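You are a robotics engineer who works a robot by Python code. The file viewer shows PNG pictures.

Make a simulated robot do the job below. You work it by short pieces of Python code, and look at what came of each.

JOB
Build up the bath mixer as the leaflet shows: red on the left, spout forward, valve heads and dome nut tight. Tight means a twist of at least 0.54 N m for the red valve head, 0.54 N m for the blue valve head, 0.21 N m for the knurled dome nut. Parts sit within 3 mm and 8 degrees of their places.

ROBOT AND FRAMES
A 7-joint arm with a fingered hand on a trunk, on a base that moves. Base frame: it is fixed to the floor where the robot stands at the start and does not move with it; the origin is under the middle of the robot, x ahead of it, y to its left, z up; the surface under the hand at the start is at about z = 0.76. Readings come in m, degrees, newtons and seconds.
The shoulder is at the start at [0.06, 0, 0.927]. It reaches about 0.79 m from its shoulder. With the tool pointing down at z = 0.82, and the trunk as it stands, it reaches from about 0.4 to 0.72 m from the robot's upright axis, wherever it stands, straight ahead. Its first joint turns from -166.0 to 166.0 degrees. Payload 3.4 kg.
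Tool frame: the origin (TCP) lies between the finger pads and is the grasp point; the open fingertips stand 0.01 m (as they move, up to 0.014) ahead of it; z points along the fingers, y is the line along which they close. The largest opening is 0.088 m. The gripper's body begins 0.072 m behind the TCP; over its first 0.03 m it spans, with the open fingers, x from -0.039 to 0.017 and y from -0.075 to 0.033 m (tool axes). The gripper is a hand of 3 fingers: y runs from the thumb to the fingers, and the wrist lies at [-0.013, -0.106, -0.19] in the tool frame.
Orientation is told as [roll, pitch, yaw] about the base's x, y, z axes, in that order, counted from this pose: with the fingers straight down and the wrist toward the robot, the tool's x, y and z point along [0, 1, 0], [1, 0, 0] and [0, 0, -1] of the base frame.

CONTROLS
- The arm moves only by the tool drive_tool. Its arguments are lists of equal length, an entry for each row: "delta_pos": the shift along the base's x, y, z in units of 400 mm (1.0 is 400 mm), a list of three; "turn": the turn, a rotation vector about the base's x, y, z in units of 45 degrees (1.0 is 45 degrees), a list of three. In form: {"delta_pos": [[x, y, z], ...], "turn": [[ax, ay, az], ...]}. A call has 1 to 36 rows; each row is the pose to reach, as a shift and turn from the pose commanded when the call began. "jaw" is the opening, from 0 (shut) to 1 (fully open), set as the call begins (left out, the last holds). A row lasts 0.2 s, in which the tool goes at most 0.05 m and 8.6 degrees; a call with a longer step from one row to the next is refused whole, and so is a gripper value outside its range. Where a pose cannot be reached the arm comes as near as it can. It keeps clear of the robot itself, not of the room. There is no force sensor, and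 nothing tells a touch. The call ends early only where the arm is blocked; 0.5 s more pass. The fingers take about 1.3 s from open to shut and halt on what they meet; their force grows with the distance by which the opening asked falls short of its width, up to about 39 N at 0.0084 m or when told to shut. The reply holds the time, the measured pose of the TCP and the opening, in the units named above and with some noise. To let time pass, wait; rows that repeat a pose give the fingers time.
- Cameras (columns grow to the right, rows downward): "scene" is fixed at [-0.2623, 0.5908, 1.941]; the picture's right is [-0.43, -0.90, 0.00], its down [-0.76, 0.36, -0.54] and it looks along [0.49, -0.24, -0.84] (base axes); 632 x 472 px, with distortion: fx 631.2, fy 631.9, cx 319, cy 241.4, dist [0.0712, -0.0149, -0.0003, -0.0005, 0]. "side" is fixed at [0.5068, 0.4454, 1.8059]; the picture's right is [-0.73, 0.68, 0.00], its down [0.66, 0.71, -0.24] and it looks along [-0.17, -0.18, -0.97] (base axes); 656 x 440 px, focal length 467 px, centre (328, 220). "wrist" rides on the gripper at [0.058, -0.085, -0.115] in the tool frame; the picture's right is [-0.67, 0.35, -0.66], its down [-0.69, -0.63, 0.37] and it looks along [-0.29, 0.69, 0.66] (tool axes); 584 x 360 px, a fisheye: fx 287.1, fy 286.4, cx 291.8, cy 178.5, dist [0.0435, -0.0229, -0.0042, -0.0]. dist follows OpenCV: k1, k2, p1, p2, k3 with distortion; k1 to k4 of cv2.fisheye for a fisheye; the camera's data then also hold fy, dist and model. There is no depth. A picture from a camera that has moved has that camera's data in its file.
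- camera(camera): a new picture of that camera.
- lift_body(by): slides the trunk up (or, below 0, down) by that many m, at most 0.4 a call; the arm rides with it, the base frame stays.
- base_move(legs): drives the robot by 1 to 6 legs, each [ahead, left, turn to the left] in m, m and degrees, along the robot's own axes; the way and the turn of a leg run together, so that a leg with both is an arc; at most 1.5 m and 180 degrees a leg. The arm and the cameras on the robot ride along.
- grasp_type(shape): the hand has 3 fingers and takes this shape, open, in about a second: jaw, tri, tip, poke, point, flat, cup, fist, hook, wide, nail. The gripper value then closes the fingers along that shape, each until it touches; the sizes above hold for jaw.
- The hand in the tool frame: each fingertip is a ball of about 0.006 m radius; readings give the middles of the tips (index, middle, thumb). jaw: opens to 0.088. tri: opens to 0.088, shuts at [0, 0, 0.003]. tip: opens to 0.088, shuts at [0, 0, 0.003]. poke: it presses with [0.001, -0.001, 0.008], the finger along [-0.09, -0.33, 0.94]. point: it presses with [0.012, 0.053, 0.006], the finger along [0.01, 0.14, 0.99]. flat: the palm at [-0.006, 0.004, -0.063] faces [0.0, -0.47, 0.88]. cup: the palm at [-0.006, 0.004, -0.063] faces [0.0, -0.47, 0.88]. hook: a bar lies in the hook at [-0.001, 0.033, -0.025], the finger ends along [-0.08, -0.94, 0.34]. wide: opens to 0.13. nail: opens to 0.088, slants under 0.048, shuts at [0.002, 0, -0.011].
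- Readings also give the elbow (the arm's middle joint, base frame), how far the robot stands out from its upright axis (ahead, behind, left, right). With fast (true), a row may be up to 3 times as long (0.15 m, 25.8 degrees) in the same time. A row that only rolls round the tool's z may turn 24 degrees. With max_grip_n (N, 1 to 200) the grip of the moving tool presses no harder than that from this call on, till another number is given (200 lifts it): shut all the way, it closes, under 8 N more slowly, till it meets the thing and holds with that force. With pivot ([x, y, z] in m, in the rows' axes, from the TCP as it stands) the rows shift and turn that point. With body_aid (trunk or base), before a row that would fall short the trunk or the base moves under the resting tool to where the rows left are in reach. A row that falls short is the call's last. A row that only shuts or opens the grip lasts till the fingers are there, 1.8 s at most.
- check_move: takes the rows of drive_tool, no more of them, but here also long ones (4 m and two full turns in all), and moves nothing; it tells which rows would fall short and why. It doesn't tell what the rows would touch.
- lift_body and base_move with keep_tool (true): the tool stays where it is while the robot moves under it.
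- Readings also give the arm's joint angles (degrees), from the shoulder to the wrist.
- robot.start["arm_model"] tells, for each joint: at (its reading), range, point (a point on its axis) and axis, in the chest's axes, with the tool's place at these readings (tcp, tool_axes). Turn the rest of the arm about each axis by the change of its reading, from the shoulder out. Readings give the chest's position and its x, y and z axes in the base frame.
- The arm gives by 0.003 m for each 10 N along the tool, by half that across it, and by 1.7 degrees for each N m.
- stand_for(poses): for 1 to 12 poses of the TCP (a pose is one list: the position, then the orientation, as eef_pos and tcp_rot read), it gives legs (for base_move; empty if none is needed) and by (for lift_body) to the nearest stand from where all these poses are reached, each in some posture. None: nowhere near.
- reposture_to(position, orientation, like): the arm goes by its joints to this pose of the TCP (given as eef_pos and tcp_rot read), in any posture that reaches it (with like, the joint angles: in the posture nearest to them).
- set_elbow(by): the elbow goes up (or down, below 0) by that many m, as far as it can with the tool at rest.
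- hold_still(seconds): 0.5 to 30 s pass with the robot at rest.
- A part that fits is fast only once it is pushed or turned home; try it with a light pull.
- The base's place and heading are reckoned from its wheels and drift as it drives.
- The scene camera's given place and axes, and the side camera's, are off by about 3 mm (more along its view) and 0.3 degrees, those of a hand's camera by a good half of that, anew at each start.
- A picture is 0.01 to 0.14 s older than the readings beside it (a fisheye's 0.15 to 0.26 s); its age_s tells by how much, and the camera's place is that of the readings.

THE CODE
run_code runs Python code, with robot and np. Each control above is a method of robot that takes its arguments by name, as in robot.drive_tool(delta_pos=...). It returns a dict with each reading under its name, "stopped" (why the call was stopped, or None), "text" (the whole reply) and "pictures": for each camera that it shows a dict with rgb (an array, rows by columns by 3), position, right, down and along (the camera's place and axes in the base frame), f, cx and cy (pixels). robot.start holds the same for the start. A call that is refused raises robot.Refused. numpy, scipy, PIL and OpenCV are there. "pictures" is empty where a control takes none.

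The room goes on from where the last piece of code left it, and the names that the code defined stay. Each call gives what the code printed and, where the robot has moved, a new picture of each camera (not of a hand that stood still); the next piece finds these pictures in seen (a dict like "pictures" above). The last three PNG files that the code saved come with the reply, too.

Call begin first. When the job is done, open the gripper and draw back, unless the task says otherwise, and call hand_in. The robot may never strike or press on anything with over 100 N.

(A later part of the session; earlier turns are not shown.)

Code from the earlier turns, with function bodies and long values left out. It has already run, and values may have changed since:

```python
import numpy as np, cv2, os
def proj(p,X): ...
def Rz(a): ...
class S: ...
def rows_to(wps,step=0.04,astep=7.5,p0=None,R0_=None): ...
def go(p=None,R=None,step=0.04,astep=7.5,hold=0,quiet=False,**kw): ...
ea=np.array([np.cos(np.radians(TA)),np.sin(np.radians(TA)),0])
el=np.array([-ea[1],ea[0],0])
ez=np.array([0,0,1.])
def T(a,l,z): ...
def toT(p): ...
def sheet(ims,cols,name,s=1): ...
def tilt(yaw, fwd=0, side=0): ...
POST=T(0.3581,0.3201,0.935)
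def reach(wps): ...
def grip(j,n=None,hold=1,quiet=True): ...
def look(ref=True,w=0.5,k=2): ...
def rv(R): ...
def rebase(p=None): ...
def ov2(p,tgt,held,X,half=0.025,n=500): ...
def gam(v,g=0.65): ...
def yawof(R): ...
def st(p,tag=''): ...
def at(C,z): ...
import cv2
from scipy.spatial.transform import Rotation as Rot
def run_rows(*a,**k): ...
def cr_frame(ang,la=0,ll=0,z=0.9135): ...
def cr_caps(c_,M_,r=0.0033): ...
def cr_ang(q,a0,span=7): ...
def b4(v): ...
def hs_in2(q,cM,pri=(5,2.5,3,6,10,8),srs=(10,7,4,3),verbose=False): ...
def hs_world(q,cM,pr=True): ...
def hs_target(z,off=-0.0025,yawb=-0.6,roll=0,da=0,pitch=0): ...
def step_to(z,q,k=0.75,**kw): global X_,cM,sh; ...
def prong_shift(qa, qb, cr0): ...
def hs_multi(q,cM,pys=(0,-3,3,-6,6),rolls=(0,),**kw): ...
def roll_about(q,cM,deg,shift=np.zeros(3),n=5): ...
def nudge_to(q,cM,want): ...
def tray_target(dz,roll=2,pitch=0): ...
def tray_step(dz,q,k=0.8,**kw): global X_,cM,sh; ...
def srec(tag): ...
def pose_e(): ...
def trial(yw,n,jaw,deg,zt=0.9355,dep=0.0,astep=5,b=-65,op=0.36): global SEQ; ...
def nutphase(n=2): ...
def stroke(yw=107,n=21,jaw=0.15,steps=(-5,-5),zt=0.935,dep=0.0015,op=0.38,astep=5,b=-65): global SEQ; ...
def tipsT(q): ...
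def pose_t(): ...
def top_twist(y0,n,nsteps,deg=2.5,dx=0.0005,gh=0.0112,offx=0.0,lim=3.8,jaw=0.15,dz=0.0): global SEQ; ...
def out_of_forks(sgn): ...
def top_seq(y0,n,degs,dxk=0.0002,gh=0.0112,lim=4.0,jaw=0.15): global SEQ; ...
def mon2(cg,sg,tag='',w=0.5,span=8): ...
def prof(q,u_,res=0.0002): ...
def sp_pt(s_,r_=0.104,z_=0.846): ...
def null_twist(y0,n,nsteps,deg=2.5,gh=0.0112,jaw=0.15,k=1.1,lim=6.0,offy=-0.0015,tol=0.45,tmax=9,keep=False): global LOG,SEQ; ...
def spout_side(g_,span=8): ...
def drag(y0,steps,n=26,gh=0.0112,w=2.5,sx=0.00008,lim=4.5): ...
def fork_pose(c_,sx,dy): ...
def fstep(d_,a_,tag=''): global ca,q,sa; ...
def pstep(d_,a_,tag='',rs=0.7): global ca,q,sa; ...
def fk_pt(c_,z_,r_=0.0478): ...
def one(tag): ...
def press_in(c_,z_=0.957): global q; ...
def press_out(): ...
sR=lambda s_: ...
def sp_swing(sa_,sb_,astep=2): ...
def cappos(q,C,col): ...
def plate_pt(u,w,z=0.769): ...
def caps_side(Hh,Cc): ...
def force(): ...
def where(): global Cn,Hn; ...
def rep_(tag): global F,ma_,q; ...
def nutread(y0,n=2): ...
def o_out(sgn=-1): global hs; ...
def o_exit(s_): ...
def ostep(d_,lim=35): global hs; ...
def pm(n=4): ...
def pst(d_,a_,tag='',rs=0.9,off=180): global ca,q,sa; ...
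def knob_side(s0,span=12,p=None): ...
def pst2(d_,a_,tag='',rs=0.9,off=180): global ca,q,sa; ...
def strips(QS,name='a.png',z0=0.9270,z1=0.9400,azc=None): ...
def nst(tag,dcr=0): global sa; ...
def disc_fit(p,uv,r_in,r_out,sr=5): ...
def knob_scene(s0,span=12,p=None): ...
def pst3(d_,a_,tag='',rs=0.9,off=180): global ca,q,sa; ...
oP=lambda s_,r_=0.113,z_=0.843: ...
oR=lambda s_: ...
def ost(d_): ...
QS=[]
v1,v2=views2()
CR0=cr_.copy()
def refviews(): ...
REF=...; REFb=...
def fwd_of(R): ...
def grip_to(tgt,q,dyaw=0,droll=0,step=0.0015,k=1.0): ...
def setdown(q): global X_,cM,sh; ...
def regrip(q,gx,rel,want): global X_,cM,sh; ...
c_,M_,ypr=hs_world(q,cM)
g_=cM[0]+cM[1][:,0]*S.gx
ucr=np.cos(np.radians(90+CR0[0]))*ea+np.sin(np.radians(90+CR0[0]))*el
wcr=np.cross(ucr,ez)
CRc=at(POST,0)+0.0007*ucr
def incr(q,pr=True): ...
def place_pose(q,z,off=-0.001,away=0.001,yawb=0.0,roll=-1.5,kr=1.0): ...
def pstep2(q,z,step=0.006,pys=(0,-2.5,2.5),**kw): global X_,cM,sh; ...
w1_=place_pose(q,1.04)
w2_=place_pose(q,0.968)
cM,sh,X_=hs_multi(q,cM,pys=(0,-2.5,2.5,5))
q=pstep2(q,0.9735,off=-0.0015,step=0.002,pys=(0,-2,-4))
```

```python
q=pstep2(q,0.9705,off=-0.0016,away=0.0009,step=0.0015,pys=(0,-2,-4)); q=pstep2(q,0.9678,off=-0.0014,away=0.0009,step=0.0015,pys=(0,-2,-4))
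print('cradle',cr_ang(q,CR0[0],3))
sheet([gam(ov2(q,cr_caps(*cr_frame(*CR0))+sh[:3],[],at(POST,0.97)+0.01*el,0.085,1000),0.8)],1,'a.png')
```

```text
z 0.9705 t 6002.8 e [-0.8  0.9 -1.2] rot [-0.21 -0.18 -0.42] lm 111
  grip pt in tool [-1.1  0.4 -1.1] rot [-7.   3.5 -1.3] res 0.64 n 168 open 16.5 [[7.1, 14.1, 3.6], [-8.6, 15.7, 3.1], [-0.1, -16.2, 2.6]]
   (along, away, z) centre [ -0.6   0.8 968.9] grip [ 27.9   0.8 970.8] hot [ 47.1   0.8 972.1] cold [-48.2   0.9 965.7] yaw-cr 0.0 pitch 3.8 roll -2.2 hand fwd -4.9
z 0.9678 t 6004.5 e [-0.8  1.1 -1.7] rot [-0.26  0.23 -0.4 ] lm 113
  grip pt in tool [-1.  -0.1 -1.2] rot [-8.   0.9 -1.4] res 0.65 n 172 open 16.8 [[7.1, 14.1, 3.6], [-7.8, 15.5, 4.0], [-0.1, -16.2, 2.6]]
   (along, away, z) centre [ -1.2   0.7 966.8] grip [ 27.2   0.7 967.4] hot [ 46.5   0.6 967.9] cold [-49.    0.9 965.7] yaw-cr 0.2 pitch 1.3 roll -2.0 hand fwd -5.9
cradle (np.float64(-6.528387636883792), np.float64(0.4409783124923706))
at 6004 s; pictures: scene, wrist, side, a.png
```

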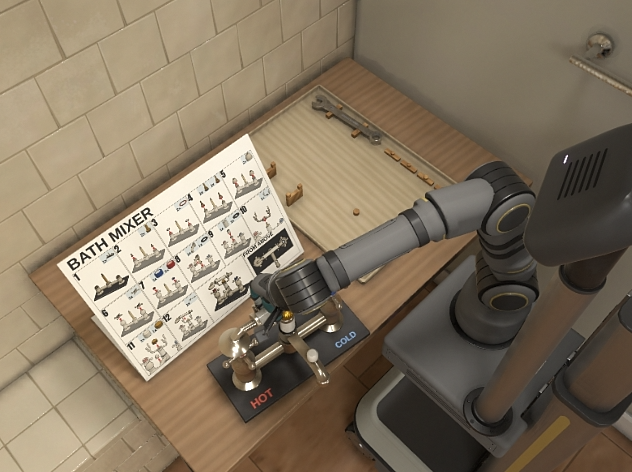

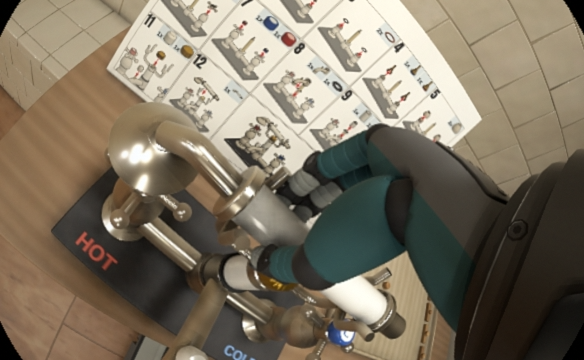

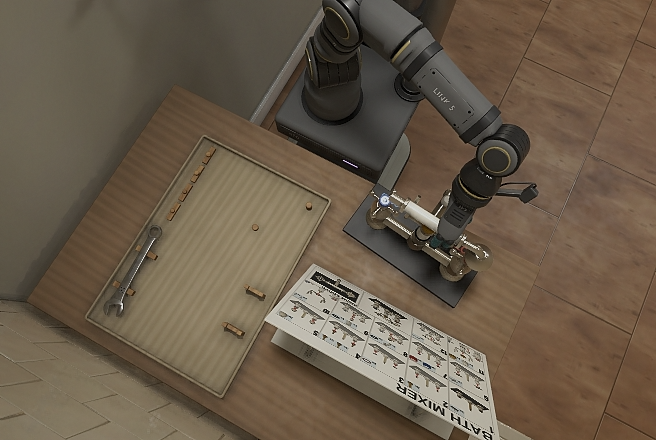

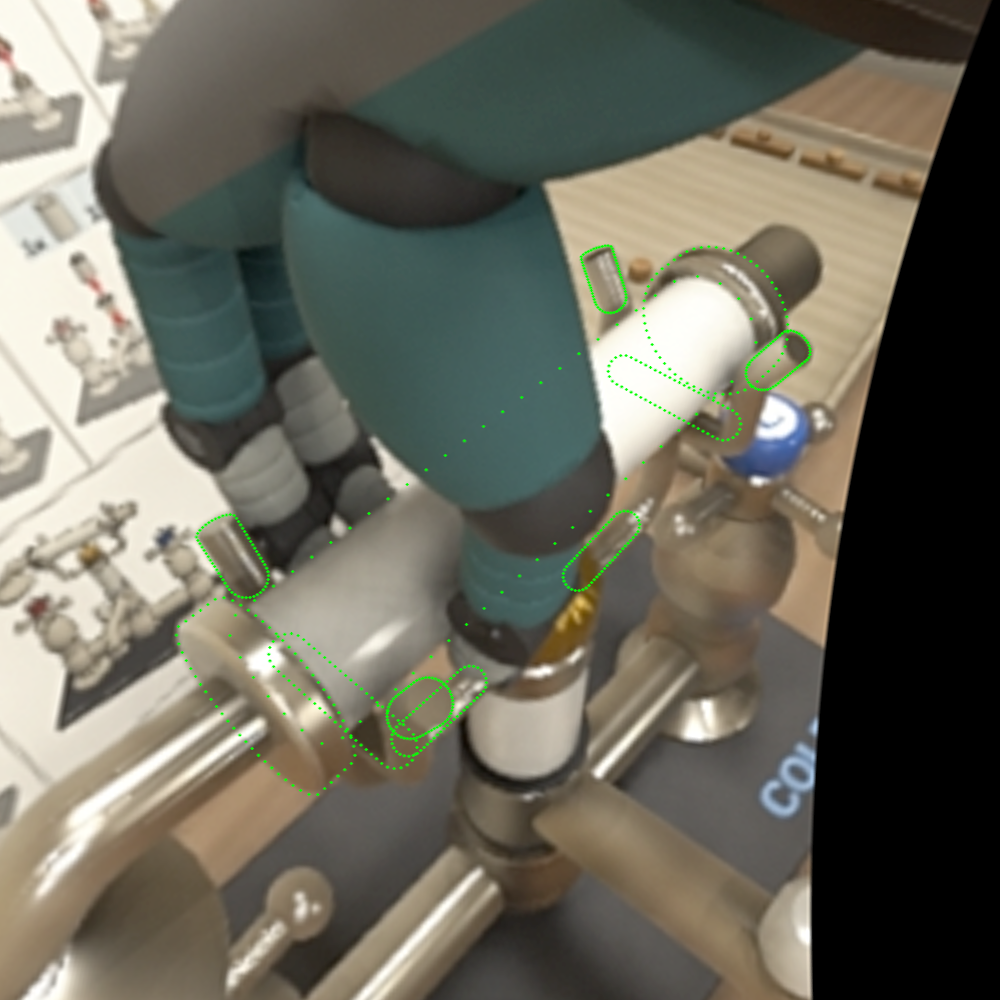

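```python
q=pstep2(q,0.9655,off=-0.001,away=0.0009,step=0.0012,pys=(0,-1.5))
print('cradle',cr_ang(q,CR0[0],3))
sheet([gam(ov2(q,cr_caps(*cr_frame(*CR0))+sh[:3],[],at(POST,0.97)+0.01*el,0.085,1000),0.8)],1,'a.png')
```

```text
z 0.9655 t 6005.6 e [-1.4  0.3 -1.3] rot [-0.46  0.31 -0.21] lm 112
  grip pt in tool [-0.9 -0.  -1.4] rot [-8.1 -0.  -1.8] res 0.68 n 168 open 16.8 [[7.1, 14.1, 3.6], [-7.8, 15.5, 4.0], [-0.1, -16.2, 2.6]]
   (along, away, z) centre [ -1.5   0.4 966. ] grip [ 27.    0.1 966. ] hot [ 46.3  -0.1 966.1] cold [-49.3   0.9 965.8] yaw-cr 0.6 pitch 0.2 roll -1.5 hand fwd -6.6
cradle (np.float64(-6.278387636883792), np.float64(0.44770348668098453))
at 6006 s; pictures: scene, wrist, side, a.png
```

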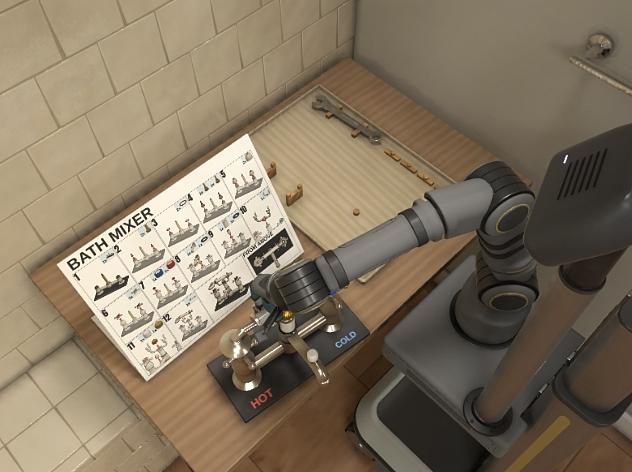

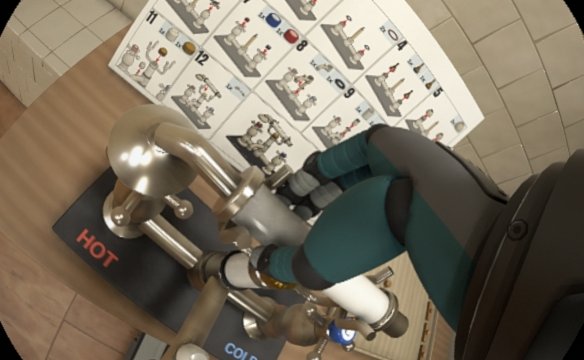

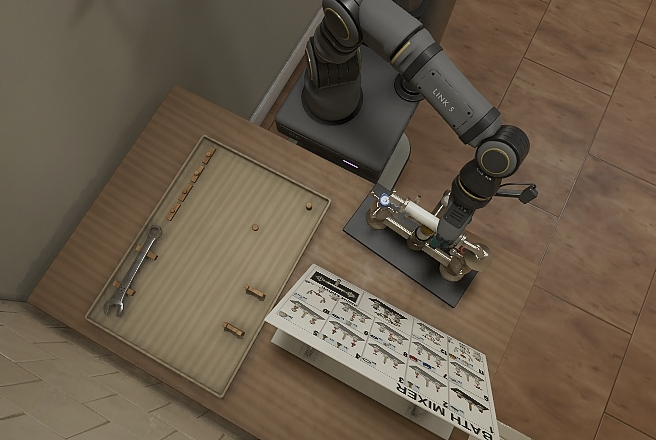

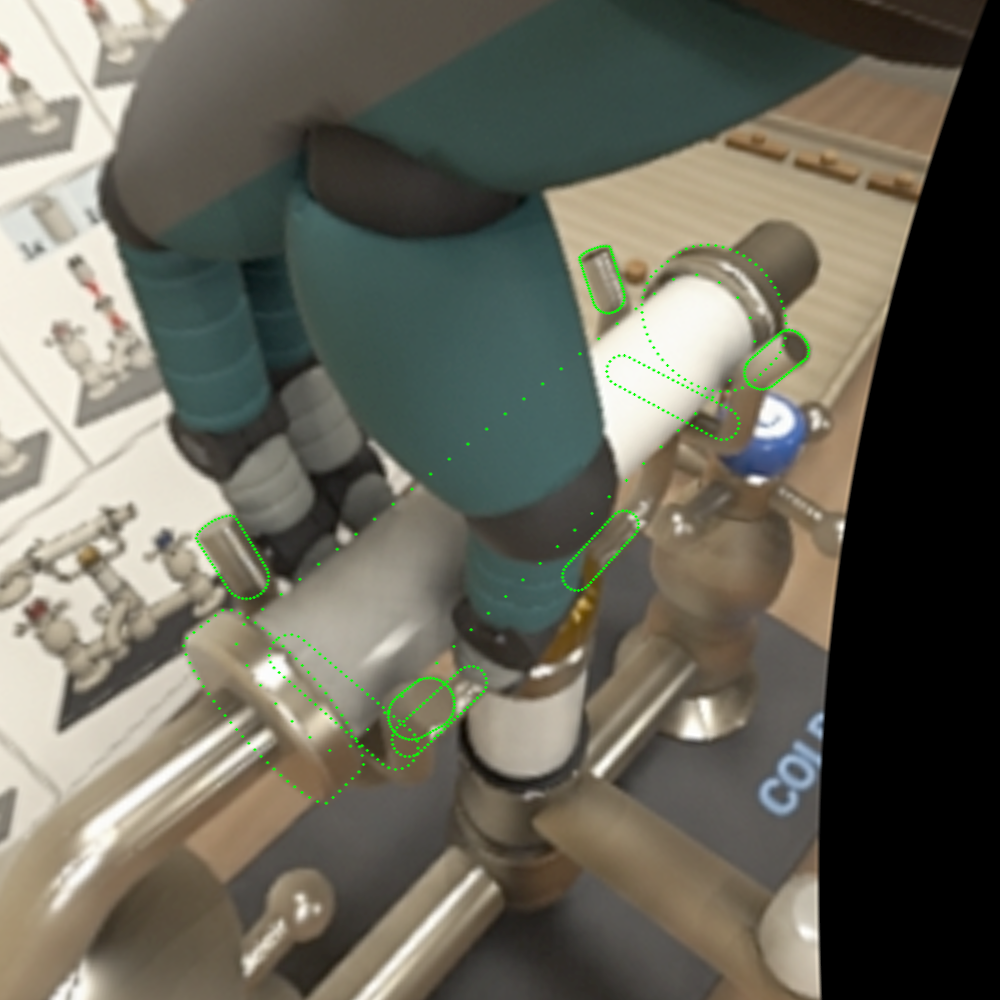

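```python
q=pstep2(q,0.9650,off=-0.0007,away=0.0009,step=0.0012,pys=(0,-1.5),kr=0.5)
print('cradle',cr_ang(q,CR0[0],3))
sheet([gam(ov2(q,cr_caps(*cr_frame(*CR0))+sh[:3],[],at(POST,0.97)+0.01*el,0.085,1000),0.8)],1,'a.png')
```

```text
z 0.965 t 6006.8 e [-2.1  0.2 -1.1] rot [-0.43  0.31  0.06] lm 112
  grip pt in tool [-0.8 -0.2 -2. ] rot [-7.7 -0.1 -1.3] res 0.61 n 170 open 16.8 [[7.1, 14.1, 3.6], [-7.8, 15.5, 4.0], [-0.1, -16.2, 2.6]]
   (along, away, z) centre [ -1.2   0.8 965.8] grip [ 27.3   0.7 965.9] hot [ 46.6   0.7 965.9] cold [-49.    0.9 965.7] yaw-cr 0.1 pitch 0.1 roll -1.1 hand fwd -6.6
cradle (np.float64(-6.528387636883792), np.float64(0.4369759798049927))
at 6007 s; pictures: scene, wrist, side, a.png
```

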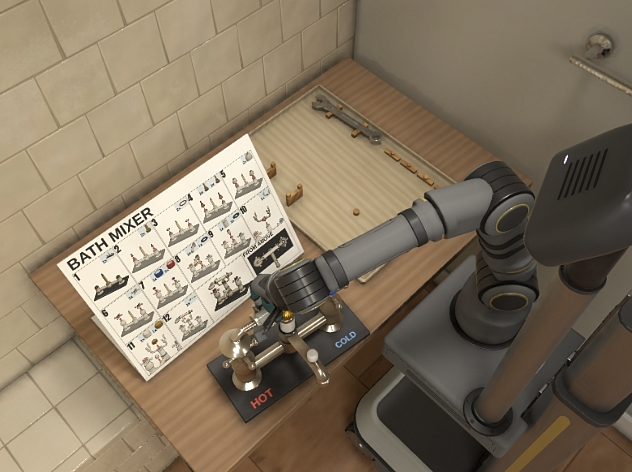

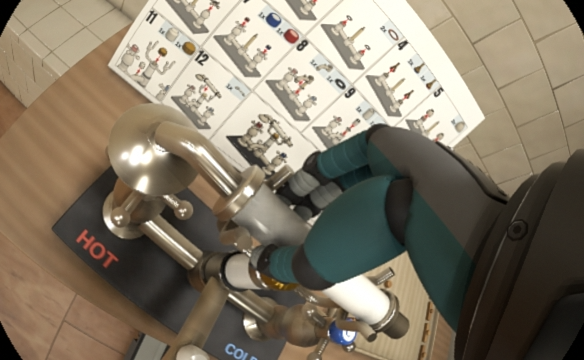

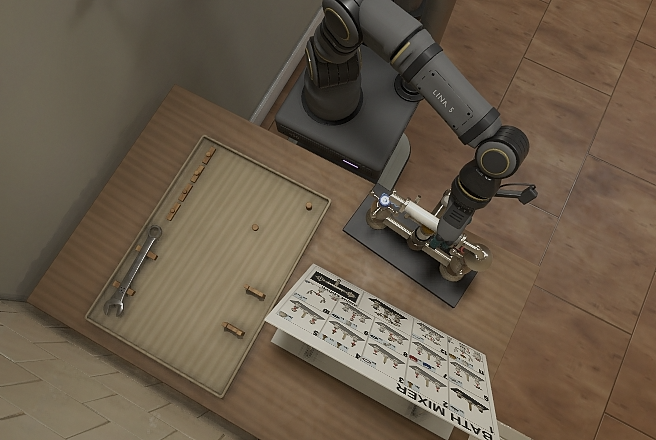

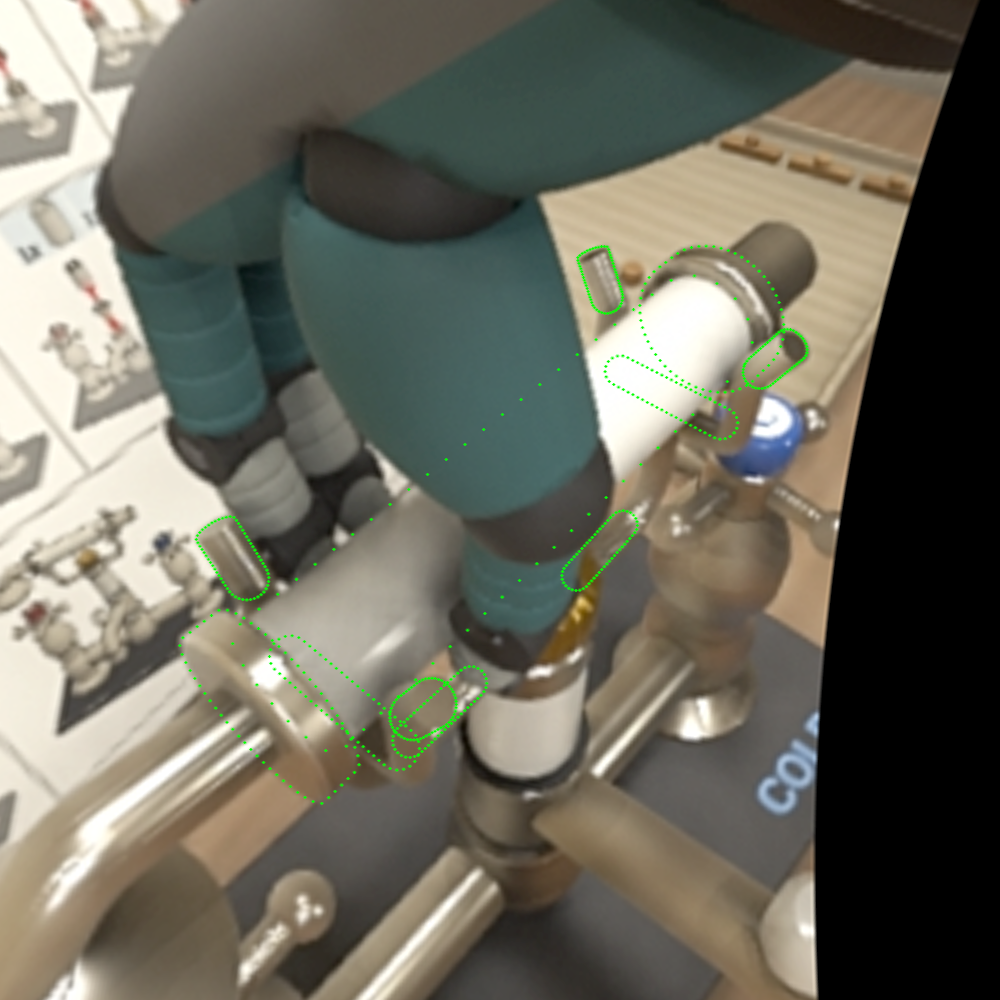

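```python
for j_ in (0.226,0.262,0.298,0.335):
    grip(j_,n=18,hold=2); q=look(); print('jaw',j_,end=''); cM,sh,X_=hs_multi(q,cM,pys=(0,),rolls=(0,-4,4)); incr(q); print('    cradle %.2f'%cr_ang(q,CR0[0],3)[0])
sheet([gam(ov2(q,cr_caps(*cr_frame(*CR0))+sh,[],at(POST,0.965)+0.025*el,0.11,1000),0.8)],1,'a.png')
```

```text
jaw 0.226  grip pt in tool [-1.1 -0.6 -2.6] rot [-7.7 -0.1 -1.4] res 0.66 n 173 open 18.2 [[7.0, 15.5, 4.2], [-8.7, 16.1, 2.3], [-0.2, -18.0, 2.7]]
   (along, away, z) centre [ -1.2   0.7 965.9] grip [ 27.3   0.6 965.9] hot [ 46.6   0.5 966. ] cold [-49.    0.9 965.7] yaw-cr 0.2 pitch 0.1 roll -1.1 hand fwd -6.6
    cradle -6.28
jaw 0.262  grip pt in tool [-1.2 -1.7 -2.3] rot [-13.7  -0.   -1.3] res 0.58 n 171 open 21.6 [[8.3, 18.7, 4.0], [-7.8, 18.6, 2.7], [-1.7, -19.0, 3.4]]
   (along, away, z) centre [ -1.3  -0.5 965.6] grip [ 27.2  -0.6 965.7] hot [ 46.5  -0.6 965.8] cold [-49.1  -0.4 965.5] yaw-cr 0.1 pitch 0.2 roll -7.1 hand fwd -6.6
    cradle -6.53
jaw 0.298  grip pt in tool [-1.2 -2.4 -2. ] rot [-17.3  -0.1  -1.4] res 0.53 n 169 open 24.5 [[8.2, 19.9, 3.4], [-8.4, 18.9, 3.3], [-0.3, -19.4, 2.8]]
   (along, away, z) centre [ -1.3  -1.3 965.5] grip [ 27.2  -1.4 965.5] hot [ 46.5  -1.4 965.5] cold [-49.1  -1.1 965.4] yaw-cr 0.2 pitch 0.1 roll -10.7 hand fwd -6.6
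    cradle -6.53
jaw 0.335  grip pt in tool [-1.3 -2.6 -2. ] rot [-17.4   0.   -1.4] res 0.60 n 173 open 28.4 [[7.1, 19.5, 3.2], [-8.0, 21.3, 3.3], [0.3, -21.2, 3.5]]
   (along, away, z) centre [ -1.3  -1.4 965.5] grip [ 27.2  -1.5 965.6] hot [ 46.5  -1.6 965.6] cold [-49.1  -1.2 965.4] yaw-cr 0.2 pitch 0.2 roll -10.8 hand fwd -6.6
    cradle -6.53
at 6012 s; pictures: scene, wrist, side, a.png
```

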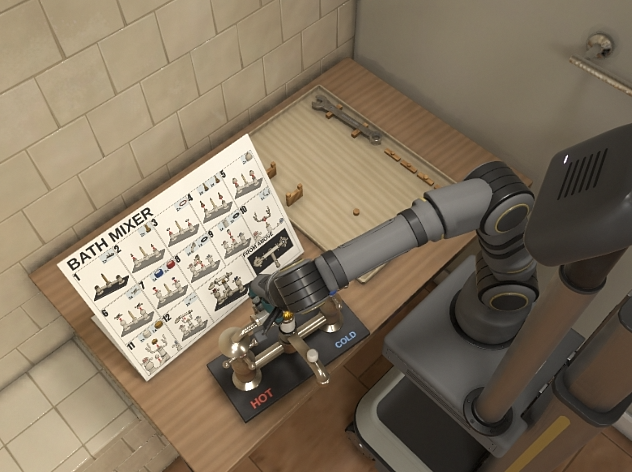

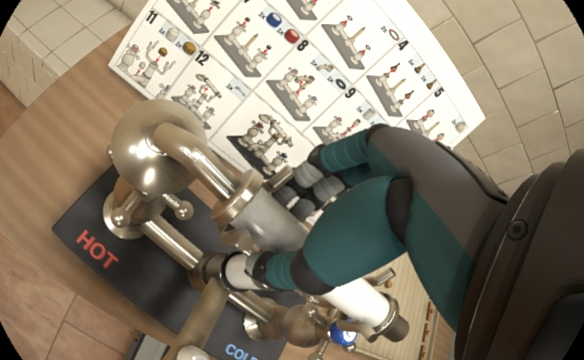

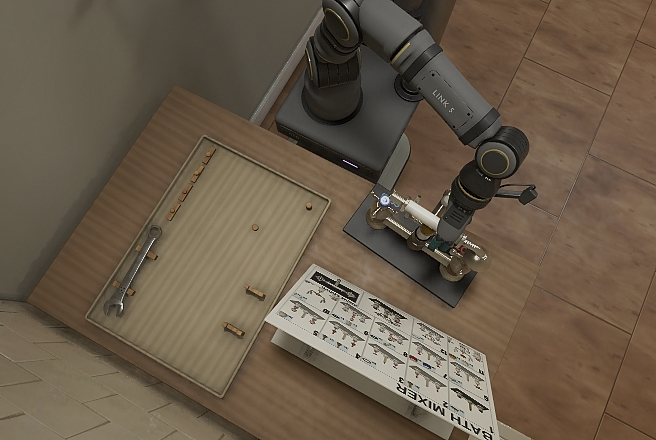

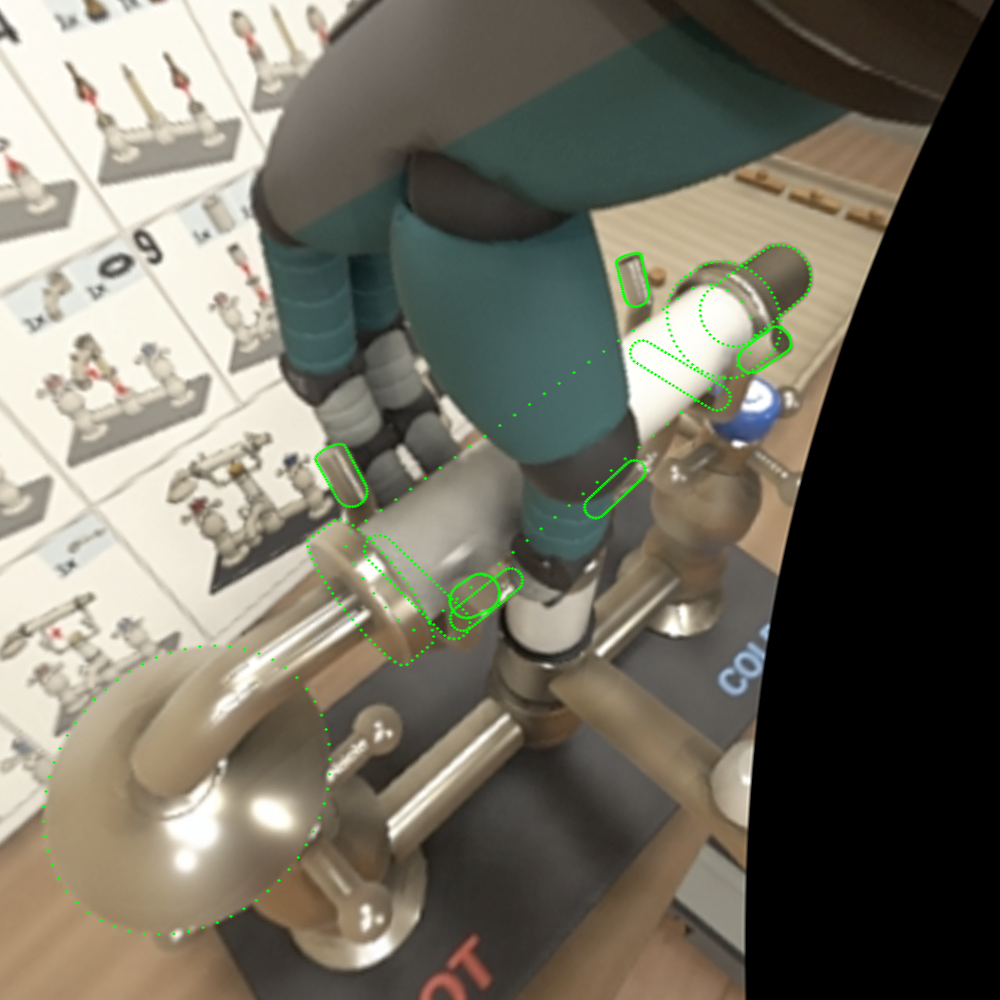

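```python
def forkimg(q_,su,n=520,cr=None):
    cc,CM=cr_frame(*(CR0 if cr is None else cr)); w_=np.linspace(-0.026,0.026,n); z_=np.linspace(0.074,0.022,n); W_,Z_=np.meshgrid(w_,z_)
    X=cc+su*0.0478*CM[:,0]-W_[...,None]*CM[:,1]+Z_[...,None]*CM[:,2]   # picture right = away from the robot
    uv=np.array(proj(q_,X.reshape(-1,3))).reshape(n,n,2).astype(np.float32)
    im=cv2.remap(q_['rgb'].astype(np.float32),uv[...,0],uv[...,1],cv2.INTER_CUBIC); im=np.clip(im,0,255).astype(np.uint8).copy()
    for a_ in np.arange(-25,26,5): 
        for b_ in np.arange(25,74,5): cv2.circle(im,(int((a_+26)/52*n),int((74-b_)/52*n)),2 if (a_==0 or b_==40) else 1,(255,0,0) if (a_==0 or b_==40) else (0,200,0),-1)
    return im
ims=[forkimg(REF[2],1),forkimg(REF[0],-1),forkimg(v2,1),forkimg(REFb[2],1),forkimg(QS[0],1),forkimg(QS[-1],-1)]
sheet(ims,3,'a.png')
for q_,su in ((REF[2],1),(REF[0],-1),(v2,1),(QS[0],1),(QS[-1],-1)):
    cc,CM=cr_frame(*CR0); d_=CM.T@(q_['position']-(cc+su*0.0478*CM[:,0]+0.04*CM[:,2])); print((d_/np.linalg.norm(d_)).round(2),round(np.linalg.norm(d_),3))
```

```text
[-0.56  0.59  0.58] 0.21
[0.42 0.67 0.61] 0.202
[-0.41  0.46  0.79] 0.223
[-0.34  0.68  0.65] 0.149
[0.29 0.69 0.66] 0.146
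at 6012 s; pictures: a.png
```

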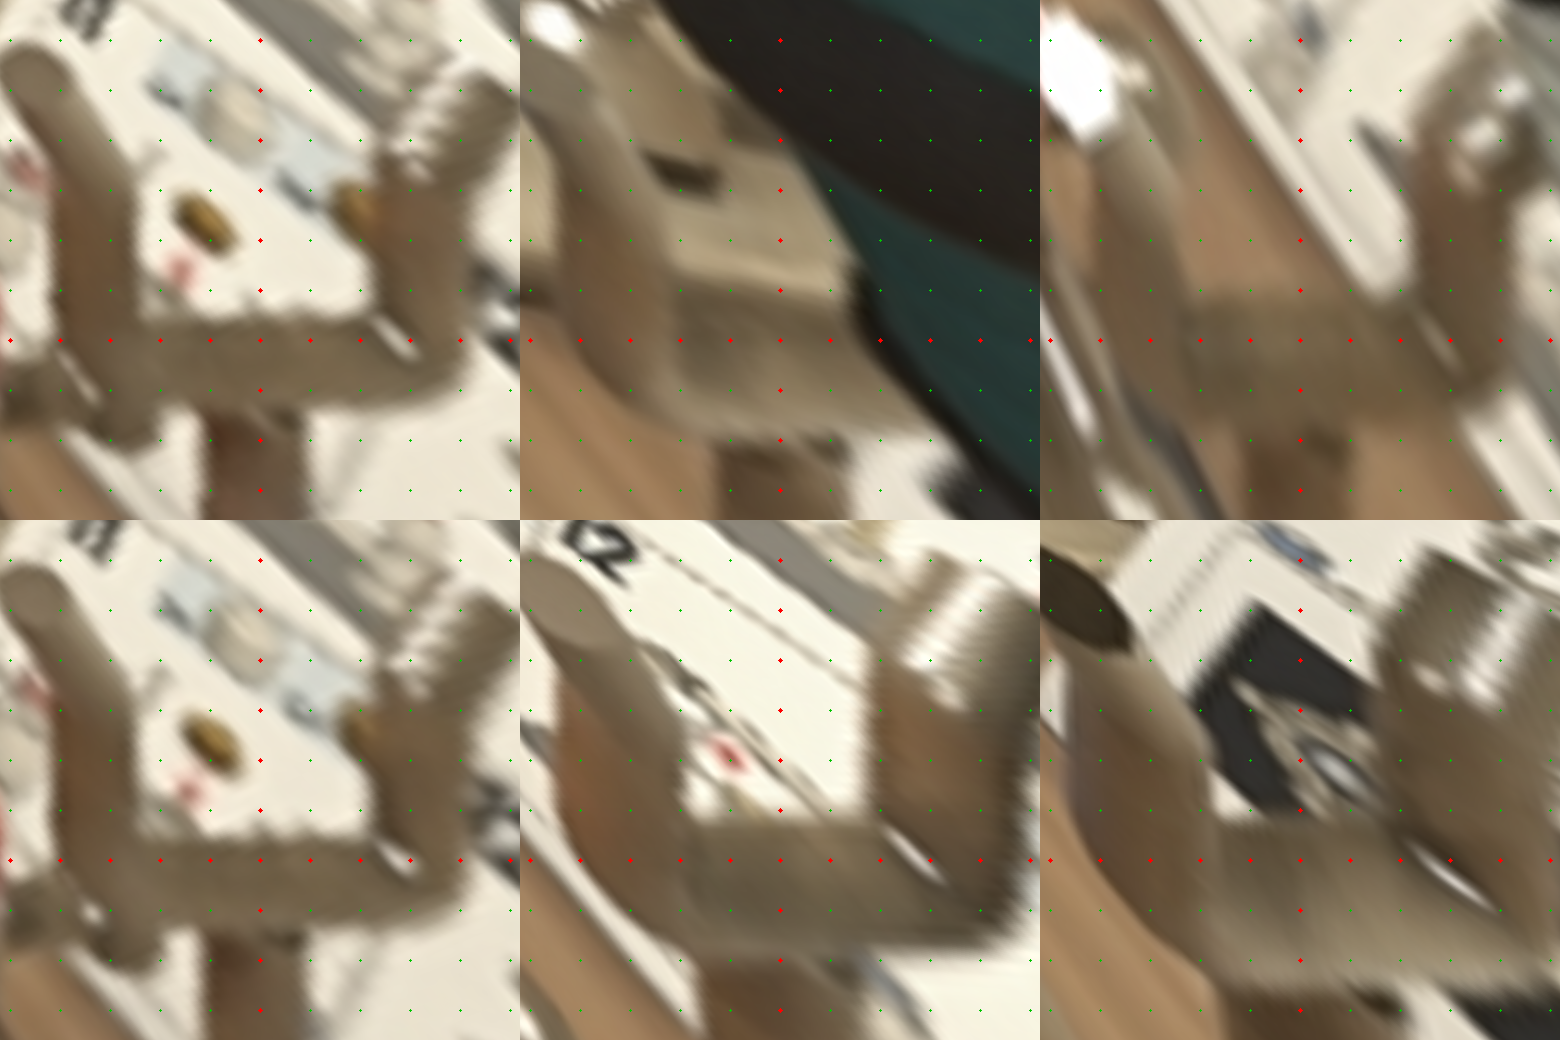

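```python
grip(0.39,n=18,hold=2); q=look(); cM,sh,X_=hs_multi(q,cM,pys=(0,),rolls=(0,)); rebase(q); hc,hM,ypr=incr(q); S.gx=0.0283
Rg=tilt(18.7+ypr[0]-90,4.5); Pg=hc+hM[:,0]*S.gx-Rg@np.array([0,0.0,-0.0002])
print(reach([(Pg,Rg)])[0])
go(Pg,Rg,step=0.002,astep=2.5,quiet=True); q=look(); st(q)
cM0=(q['tool'][1].T@(hc-q['tool'][0]),q['tool'][1].T@hM); cM,sh,X_=hs_in2(q,cM0,srs=(8,5,3)); incr(q)
want=np.array([0,0.0,-0.0006]); S.ref=True
for _ in range(5):
    g_=cM[0]+cM[1][:,0]*S.gx
    if np.abs(g_-want).max()<0.00045: break
    q,cM,sh,X_=nudge_to(q,cM,want)
incr(q); print('cradle %.2f'%cr_ang(q,CR0[0],3)[0])
sheet([gam(ov2(q,cr_caps(*cr_frame(*CR0))+sh,[],at(POST,0.965)+0.025*el,0.11,1000),0.8)],1,'a.png')
```

```text
grip pt in tool [-1.3 -2.6 -2.1] rot [-17.4   0.1  -1.4] res 0.68 n 170 open 32.6 [[7.9, 23.1, 2.9], [-7.5, 23.7, 2.6], [-0.1, -23.3, 2.1]]
   (along, away, z) centre [ -1.4  -1.4 965.5] grip [ 27.1  -1.5 965.6] hot [ 46.4  -1.6 965.7] cold [-49.2  -1.2 965.4] yaw-cr 0.2 pitch 0.2 roll -10.8 hand fwd -6.6
True
 yaw 12.4 e [-1.    0.88 -0.38] rot [ 0.17 -0.03 -0.28] bottom z 954.6 open 0.0326 lm 102
  grip pt in tool [-0.8  0.9  0.1] rot [-6.4 -0.3 -0.2] res 0.45 n 165 open 32.6 [[7.9, 23.1, 2.9], [-7.5, 23.7, 2.6], [-0.1, -23.3, 2.1]]
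   (along, away, z) centre [ -1.1  -1.3 965.1] grip [ 27.2  -1.4 965.1] hot [ 46.7  -1.4 965. ] cold [-48.9  -1.3 965.2] yaw-cr 0.1 pitch -0.1 roll -11.0 hand fwd 4.6
  grip pt in tool [ 0.9 -0.1 -0.5] rot [-6.4 -0.3 -0.2] res 0.50 n 170 open 32.6 [[7.9, 23.1, 2.9], [-7.5, 23.7, 2.6], [-0.1, -23.3, 2.1]]
  grip pt in tool [-0.3 -0.7 -0.1] rot [-6.5 -0.4 -0.1] res 0.47 n 169 open 32.6 [[7.9, 23.1, 2.9], [-7.5, 23.7, 2.6], [-0.1, -23.3, 2.1]]
  grip pt in tool [ 0.1 -0.1 -0.7] rot [-6.3 -0.3 -0.2] res 0.50 n 174 open 32.6 [[7.9, 23.1, 2.9], [-7.5, 23.7, 2.6], [-0.1, -23.3, 2.1]]
   (along, away, z) centre [ -1.2  -1.3 965.2] grip [ 27.1  -1.4 965.1] hot [ 46.6  -1.4 965.1] cold [-49.   -1.3 965.2] yaw-cr 0.1 pitch -0.1 roll -10.9 hand fwd 4.5
cradle -6.78
at 6018 s; pictures: scene, wrist, side, a.png
```

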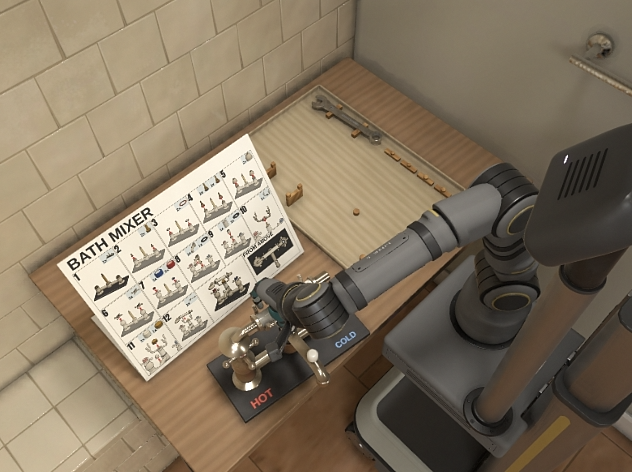

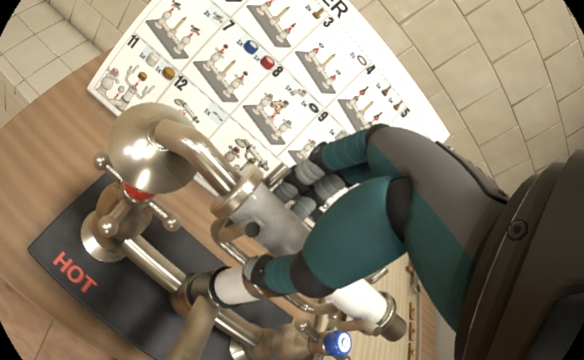

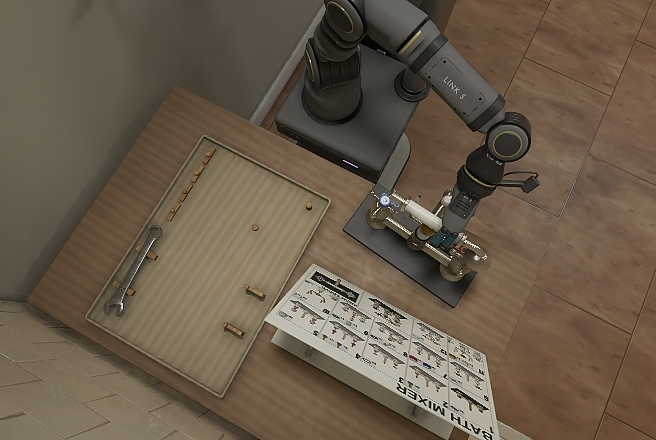

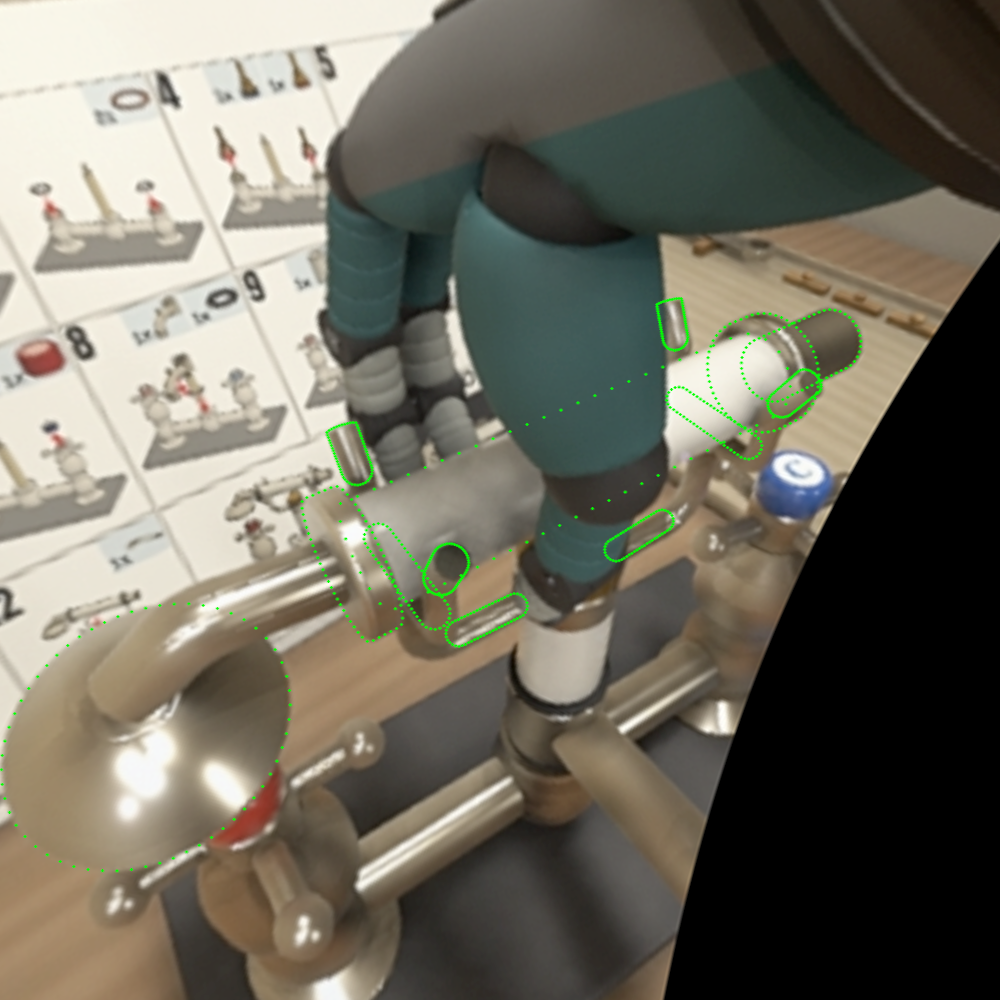

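```python
grip(0.19,n=18,hold=4); q=look(); cM,sh,X_=hs_multi(q,cM,pys=(0,),rolls=(0,-4,4)); incr(q); print('cradle %.2f'%cr_ang(q,CR0[0],3)[0])
q=pstep2(q,0.9665,off=-0.0008,away=0.0,roll=-3.5,step=0.001,pys=(0,1.5,-1.5)); print('cradle %.2f'%cr_ang(q,CR0[0],3)[0])
q=pstep2(q,0.9662,off=-0.0004,away=0.0005,roll=3.5,step=0.001,pys=(0,1.5,-1.5)); print('cradle %.2f'%cr_ang(q,CR0[0],3)[0])
sheet([gam(ov2(q,cr_caps(*cr_frame(*CR0))+sh,[],at(POST,0.965)+0.025*el,0.11,1000),0.8)],1,'a.png')
```

```text
grip pt in tool [ 0.1  1.4 -1.1] rot [-6.8 -0.5  1.2] res 0.47 n 161 open 17.5 [[6.8, 16.0, 3.0], [-6.3, 15.0, 3.3], [-0.5, -13.6, 3.2]]
   (along, away, z) centre [ -1.   -0.3 965.2] grip [ 27.3   0.4 965.1] hot [ 46.8   0.9 965.1] cold [-48.8  -1.4 965.4] yaw-cr -1.4 pitch -0.2 roll -11.3 hand fwd 4.5
cradle -7.28
z 0.9665 t 6022.8 e [ 0.9  0.1 -0.3] rot [ 0.38 -0.16 -0.23] lm 105
  grip pt in tool [ 0.1  1.6 -1.3] rot [-6.5 -0.8  1. ] res 0.57 n 169 open 18.2 [[6.8, 16.0, 3.0], [-6.3, 15.0, 3.3], [0.1, -14.9, 1.9]]
   (along, away, z) centre [ -0.3   0.1 966.7] grip [ 28.   -0.1 966.6] hot [ 47.5  -0.2 966.5] cold [-48.1   0.4 967. ] yaw-cr 0.3 pitch -0.3 roll -3.5 hand fwd -3.0
cradle -7.28
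z 0.9662 t 6024.4 e [ 0.9  0.9 -0.9] rot [ 0.   -0.05 -0.3 ] lm 106
  grip pt in tool [ 0.1  1.2 -2.2] rot [-7.4 -2.2  2. ] res 0.56 n 167 open 18.1 [[6.9, 15.1, 2.0], [-8.3, 14.6, 3.1], [0.1, -14.9, 1.9]]
   (along, away, z) centre [ -0.5   0.7 967.6] grip [ 27.8   1.1 966.6] hot [ 47.3   1.3 965.9] cold [-48.3   0.  969.3] yaw-cr -0.8 pitch -2.1 roll 2.9 hand fwd -10.2
cradle -7.28
at 6024 s; pictures: scene, wrist, side, a.png
```

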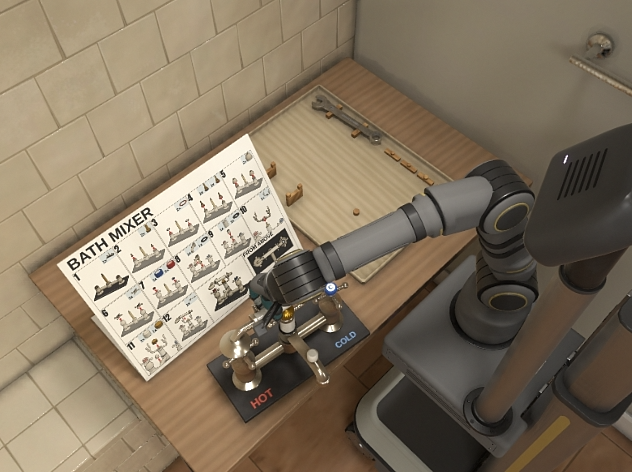

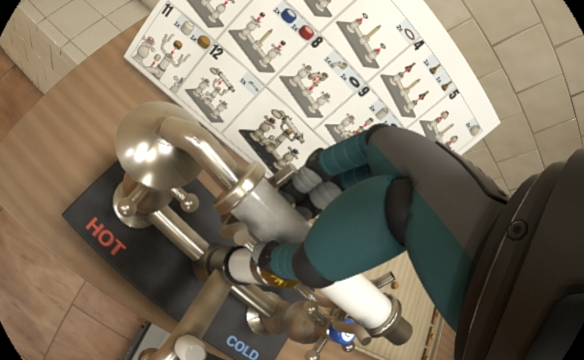

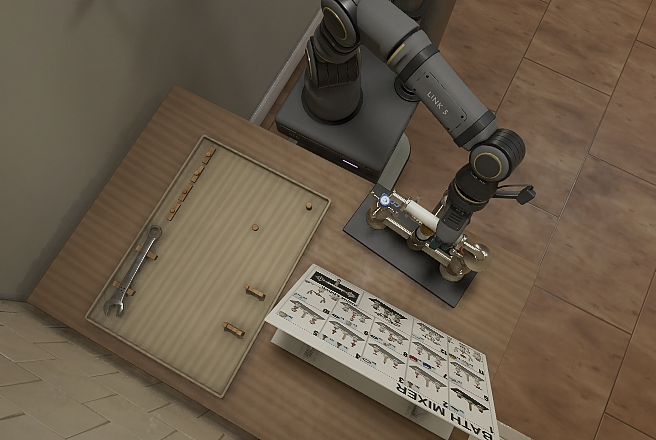

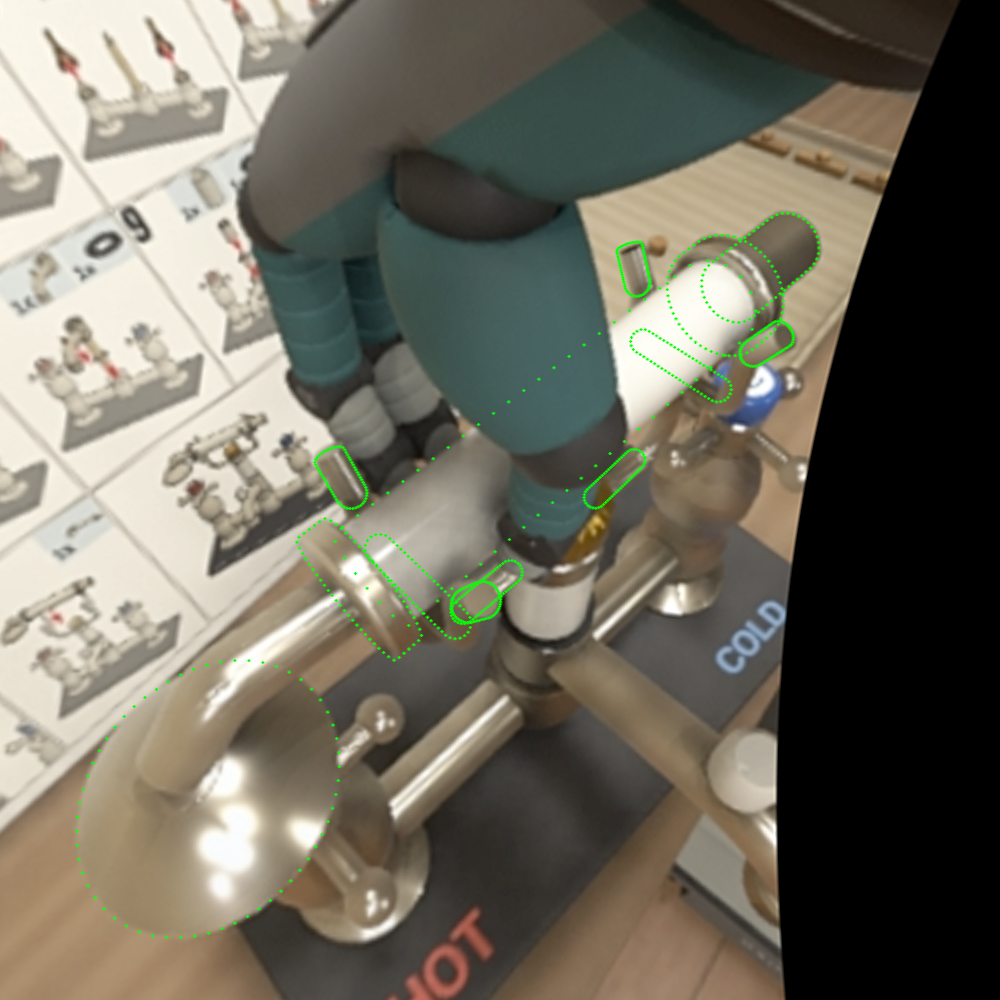

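```python
q=pstep2(q,0.9654,off=-0.0005,away=0.0012,roll=4,yawb=0.0,step=0.001,pys=(0,1.5,2.5)); print('cradle %.2f'%cr_ang(q,CR0[0],3)[0])
sheet([gam(ov2(q,cr_caps(*cr_frame(*CR0))+sh,[],at(POST,0.965)+0.025*el,0.11,1000),0.8)],1,'a.png')
```

```text
z 0.9654 t 6025.9 e [ 0.7  0.6 -0.3] rot [ 0.02 -0.47 -0.44] lm 104
  grip pt in tool [-0.2  1.5 -2.5] rot [-7.5  0.   2.1] res 0.47 n 173 open 16.6 [[7.9, 15.7, 3.0], [-6.7, 15.3, 3.0], [-0.2, -14.2, 3.5]]
   (along, away, z) centre [ -0.9   0.9 966.1] grip [ 27.4   1.2 966.2] hot [ 46.9   1.4 966.2] cold [-48.7   0.4 966.1] yaw-cr -0.6 pitch 0.0 roll 3.5 hand fwd -11.0
cradle -7.03
at 6026 s; pictures: scene, wrist, side, a.png
```

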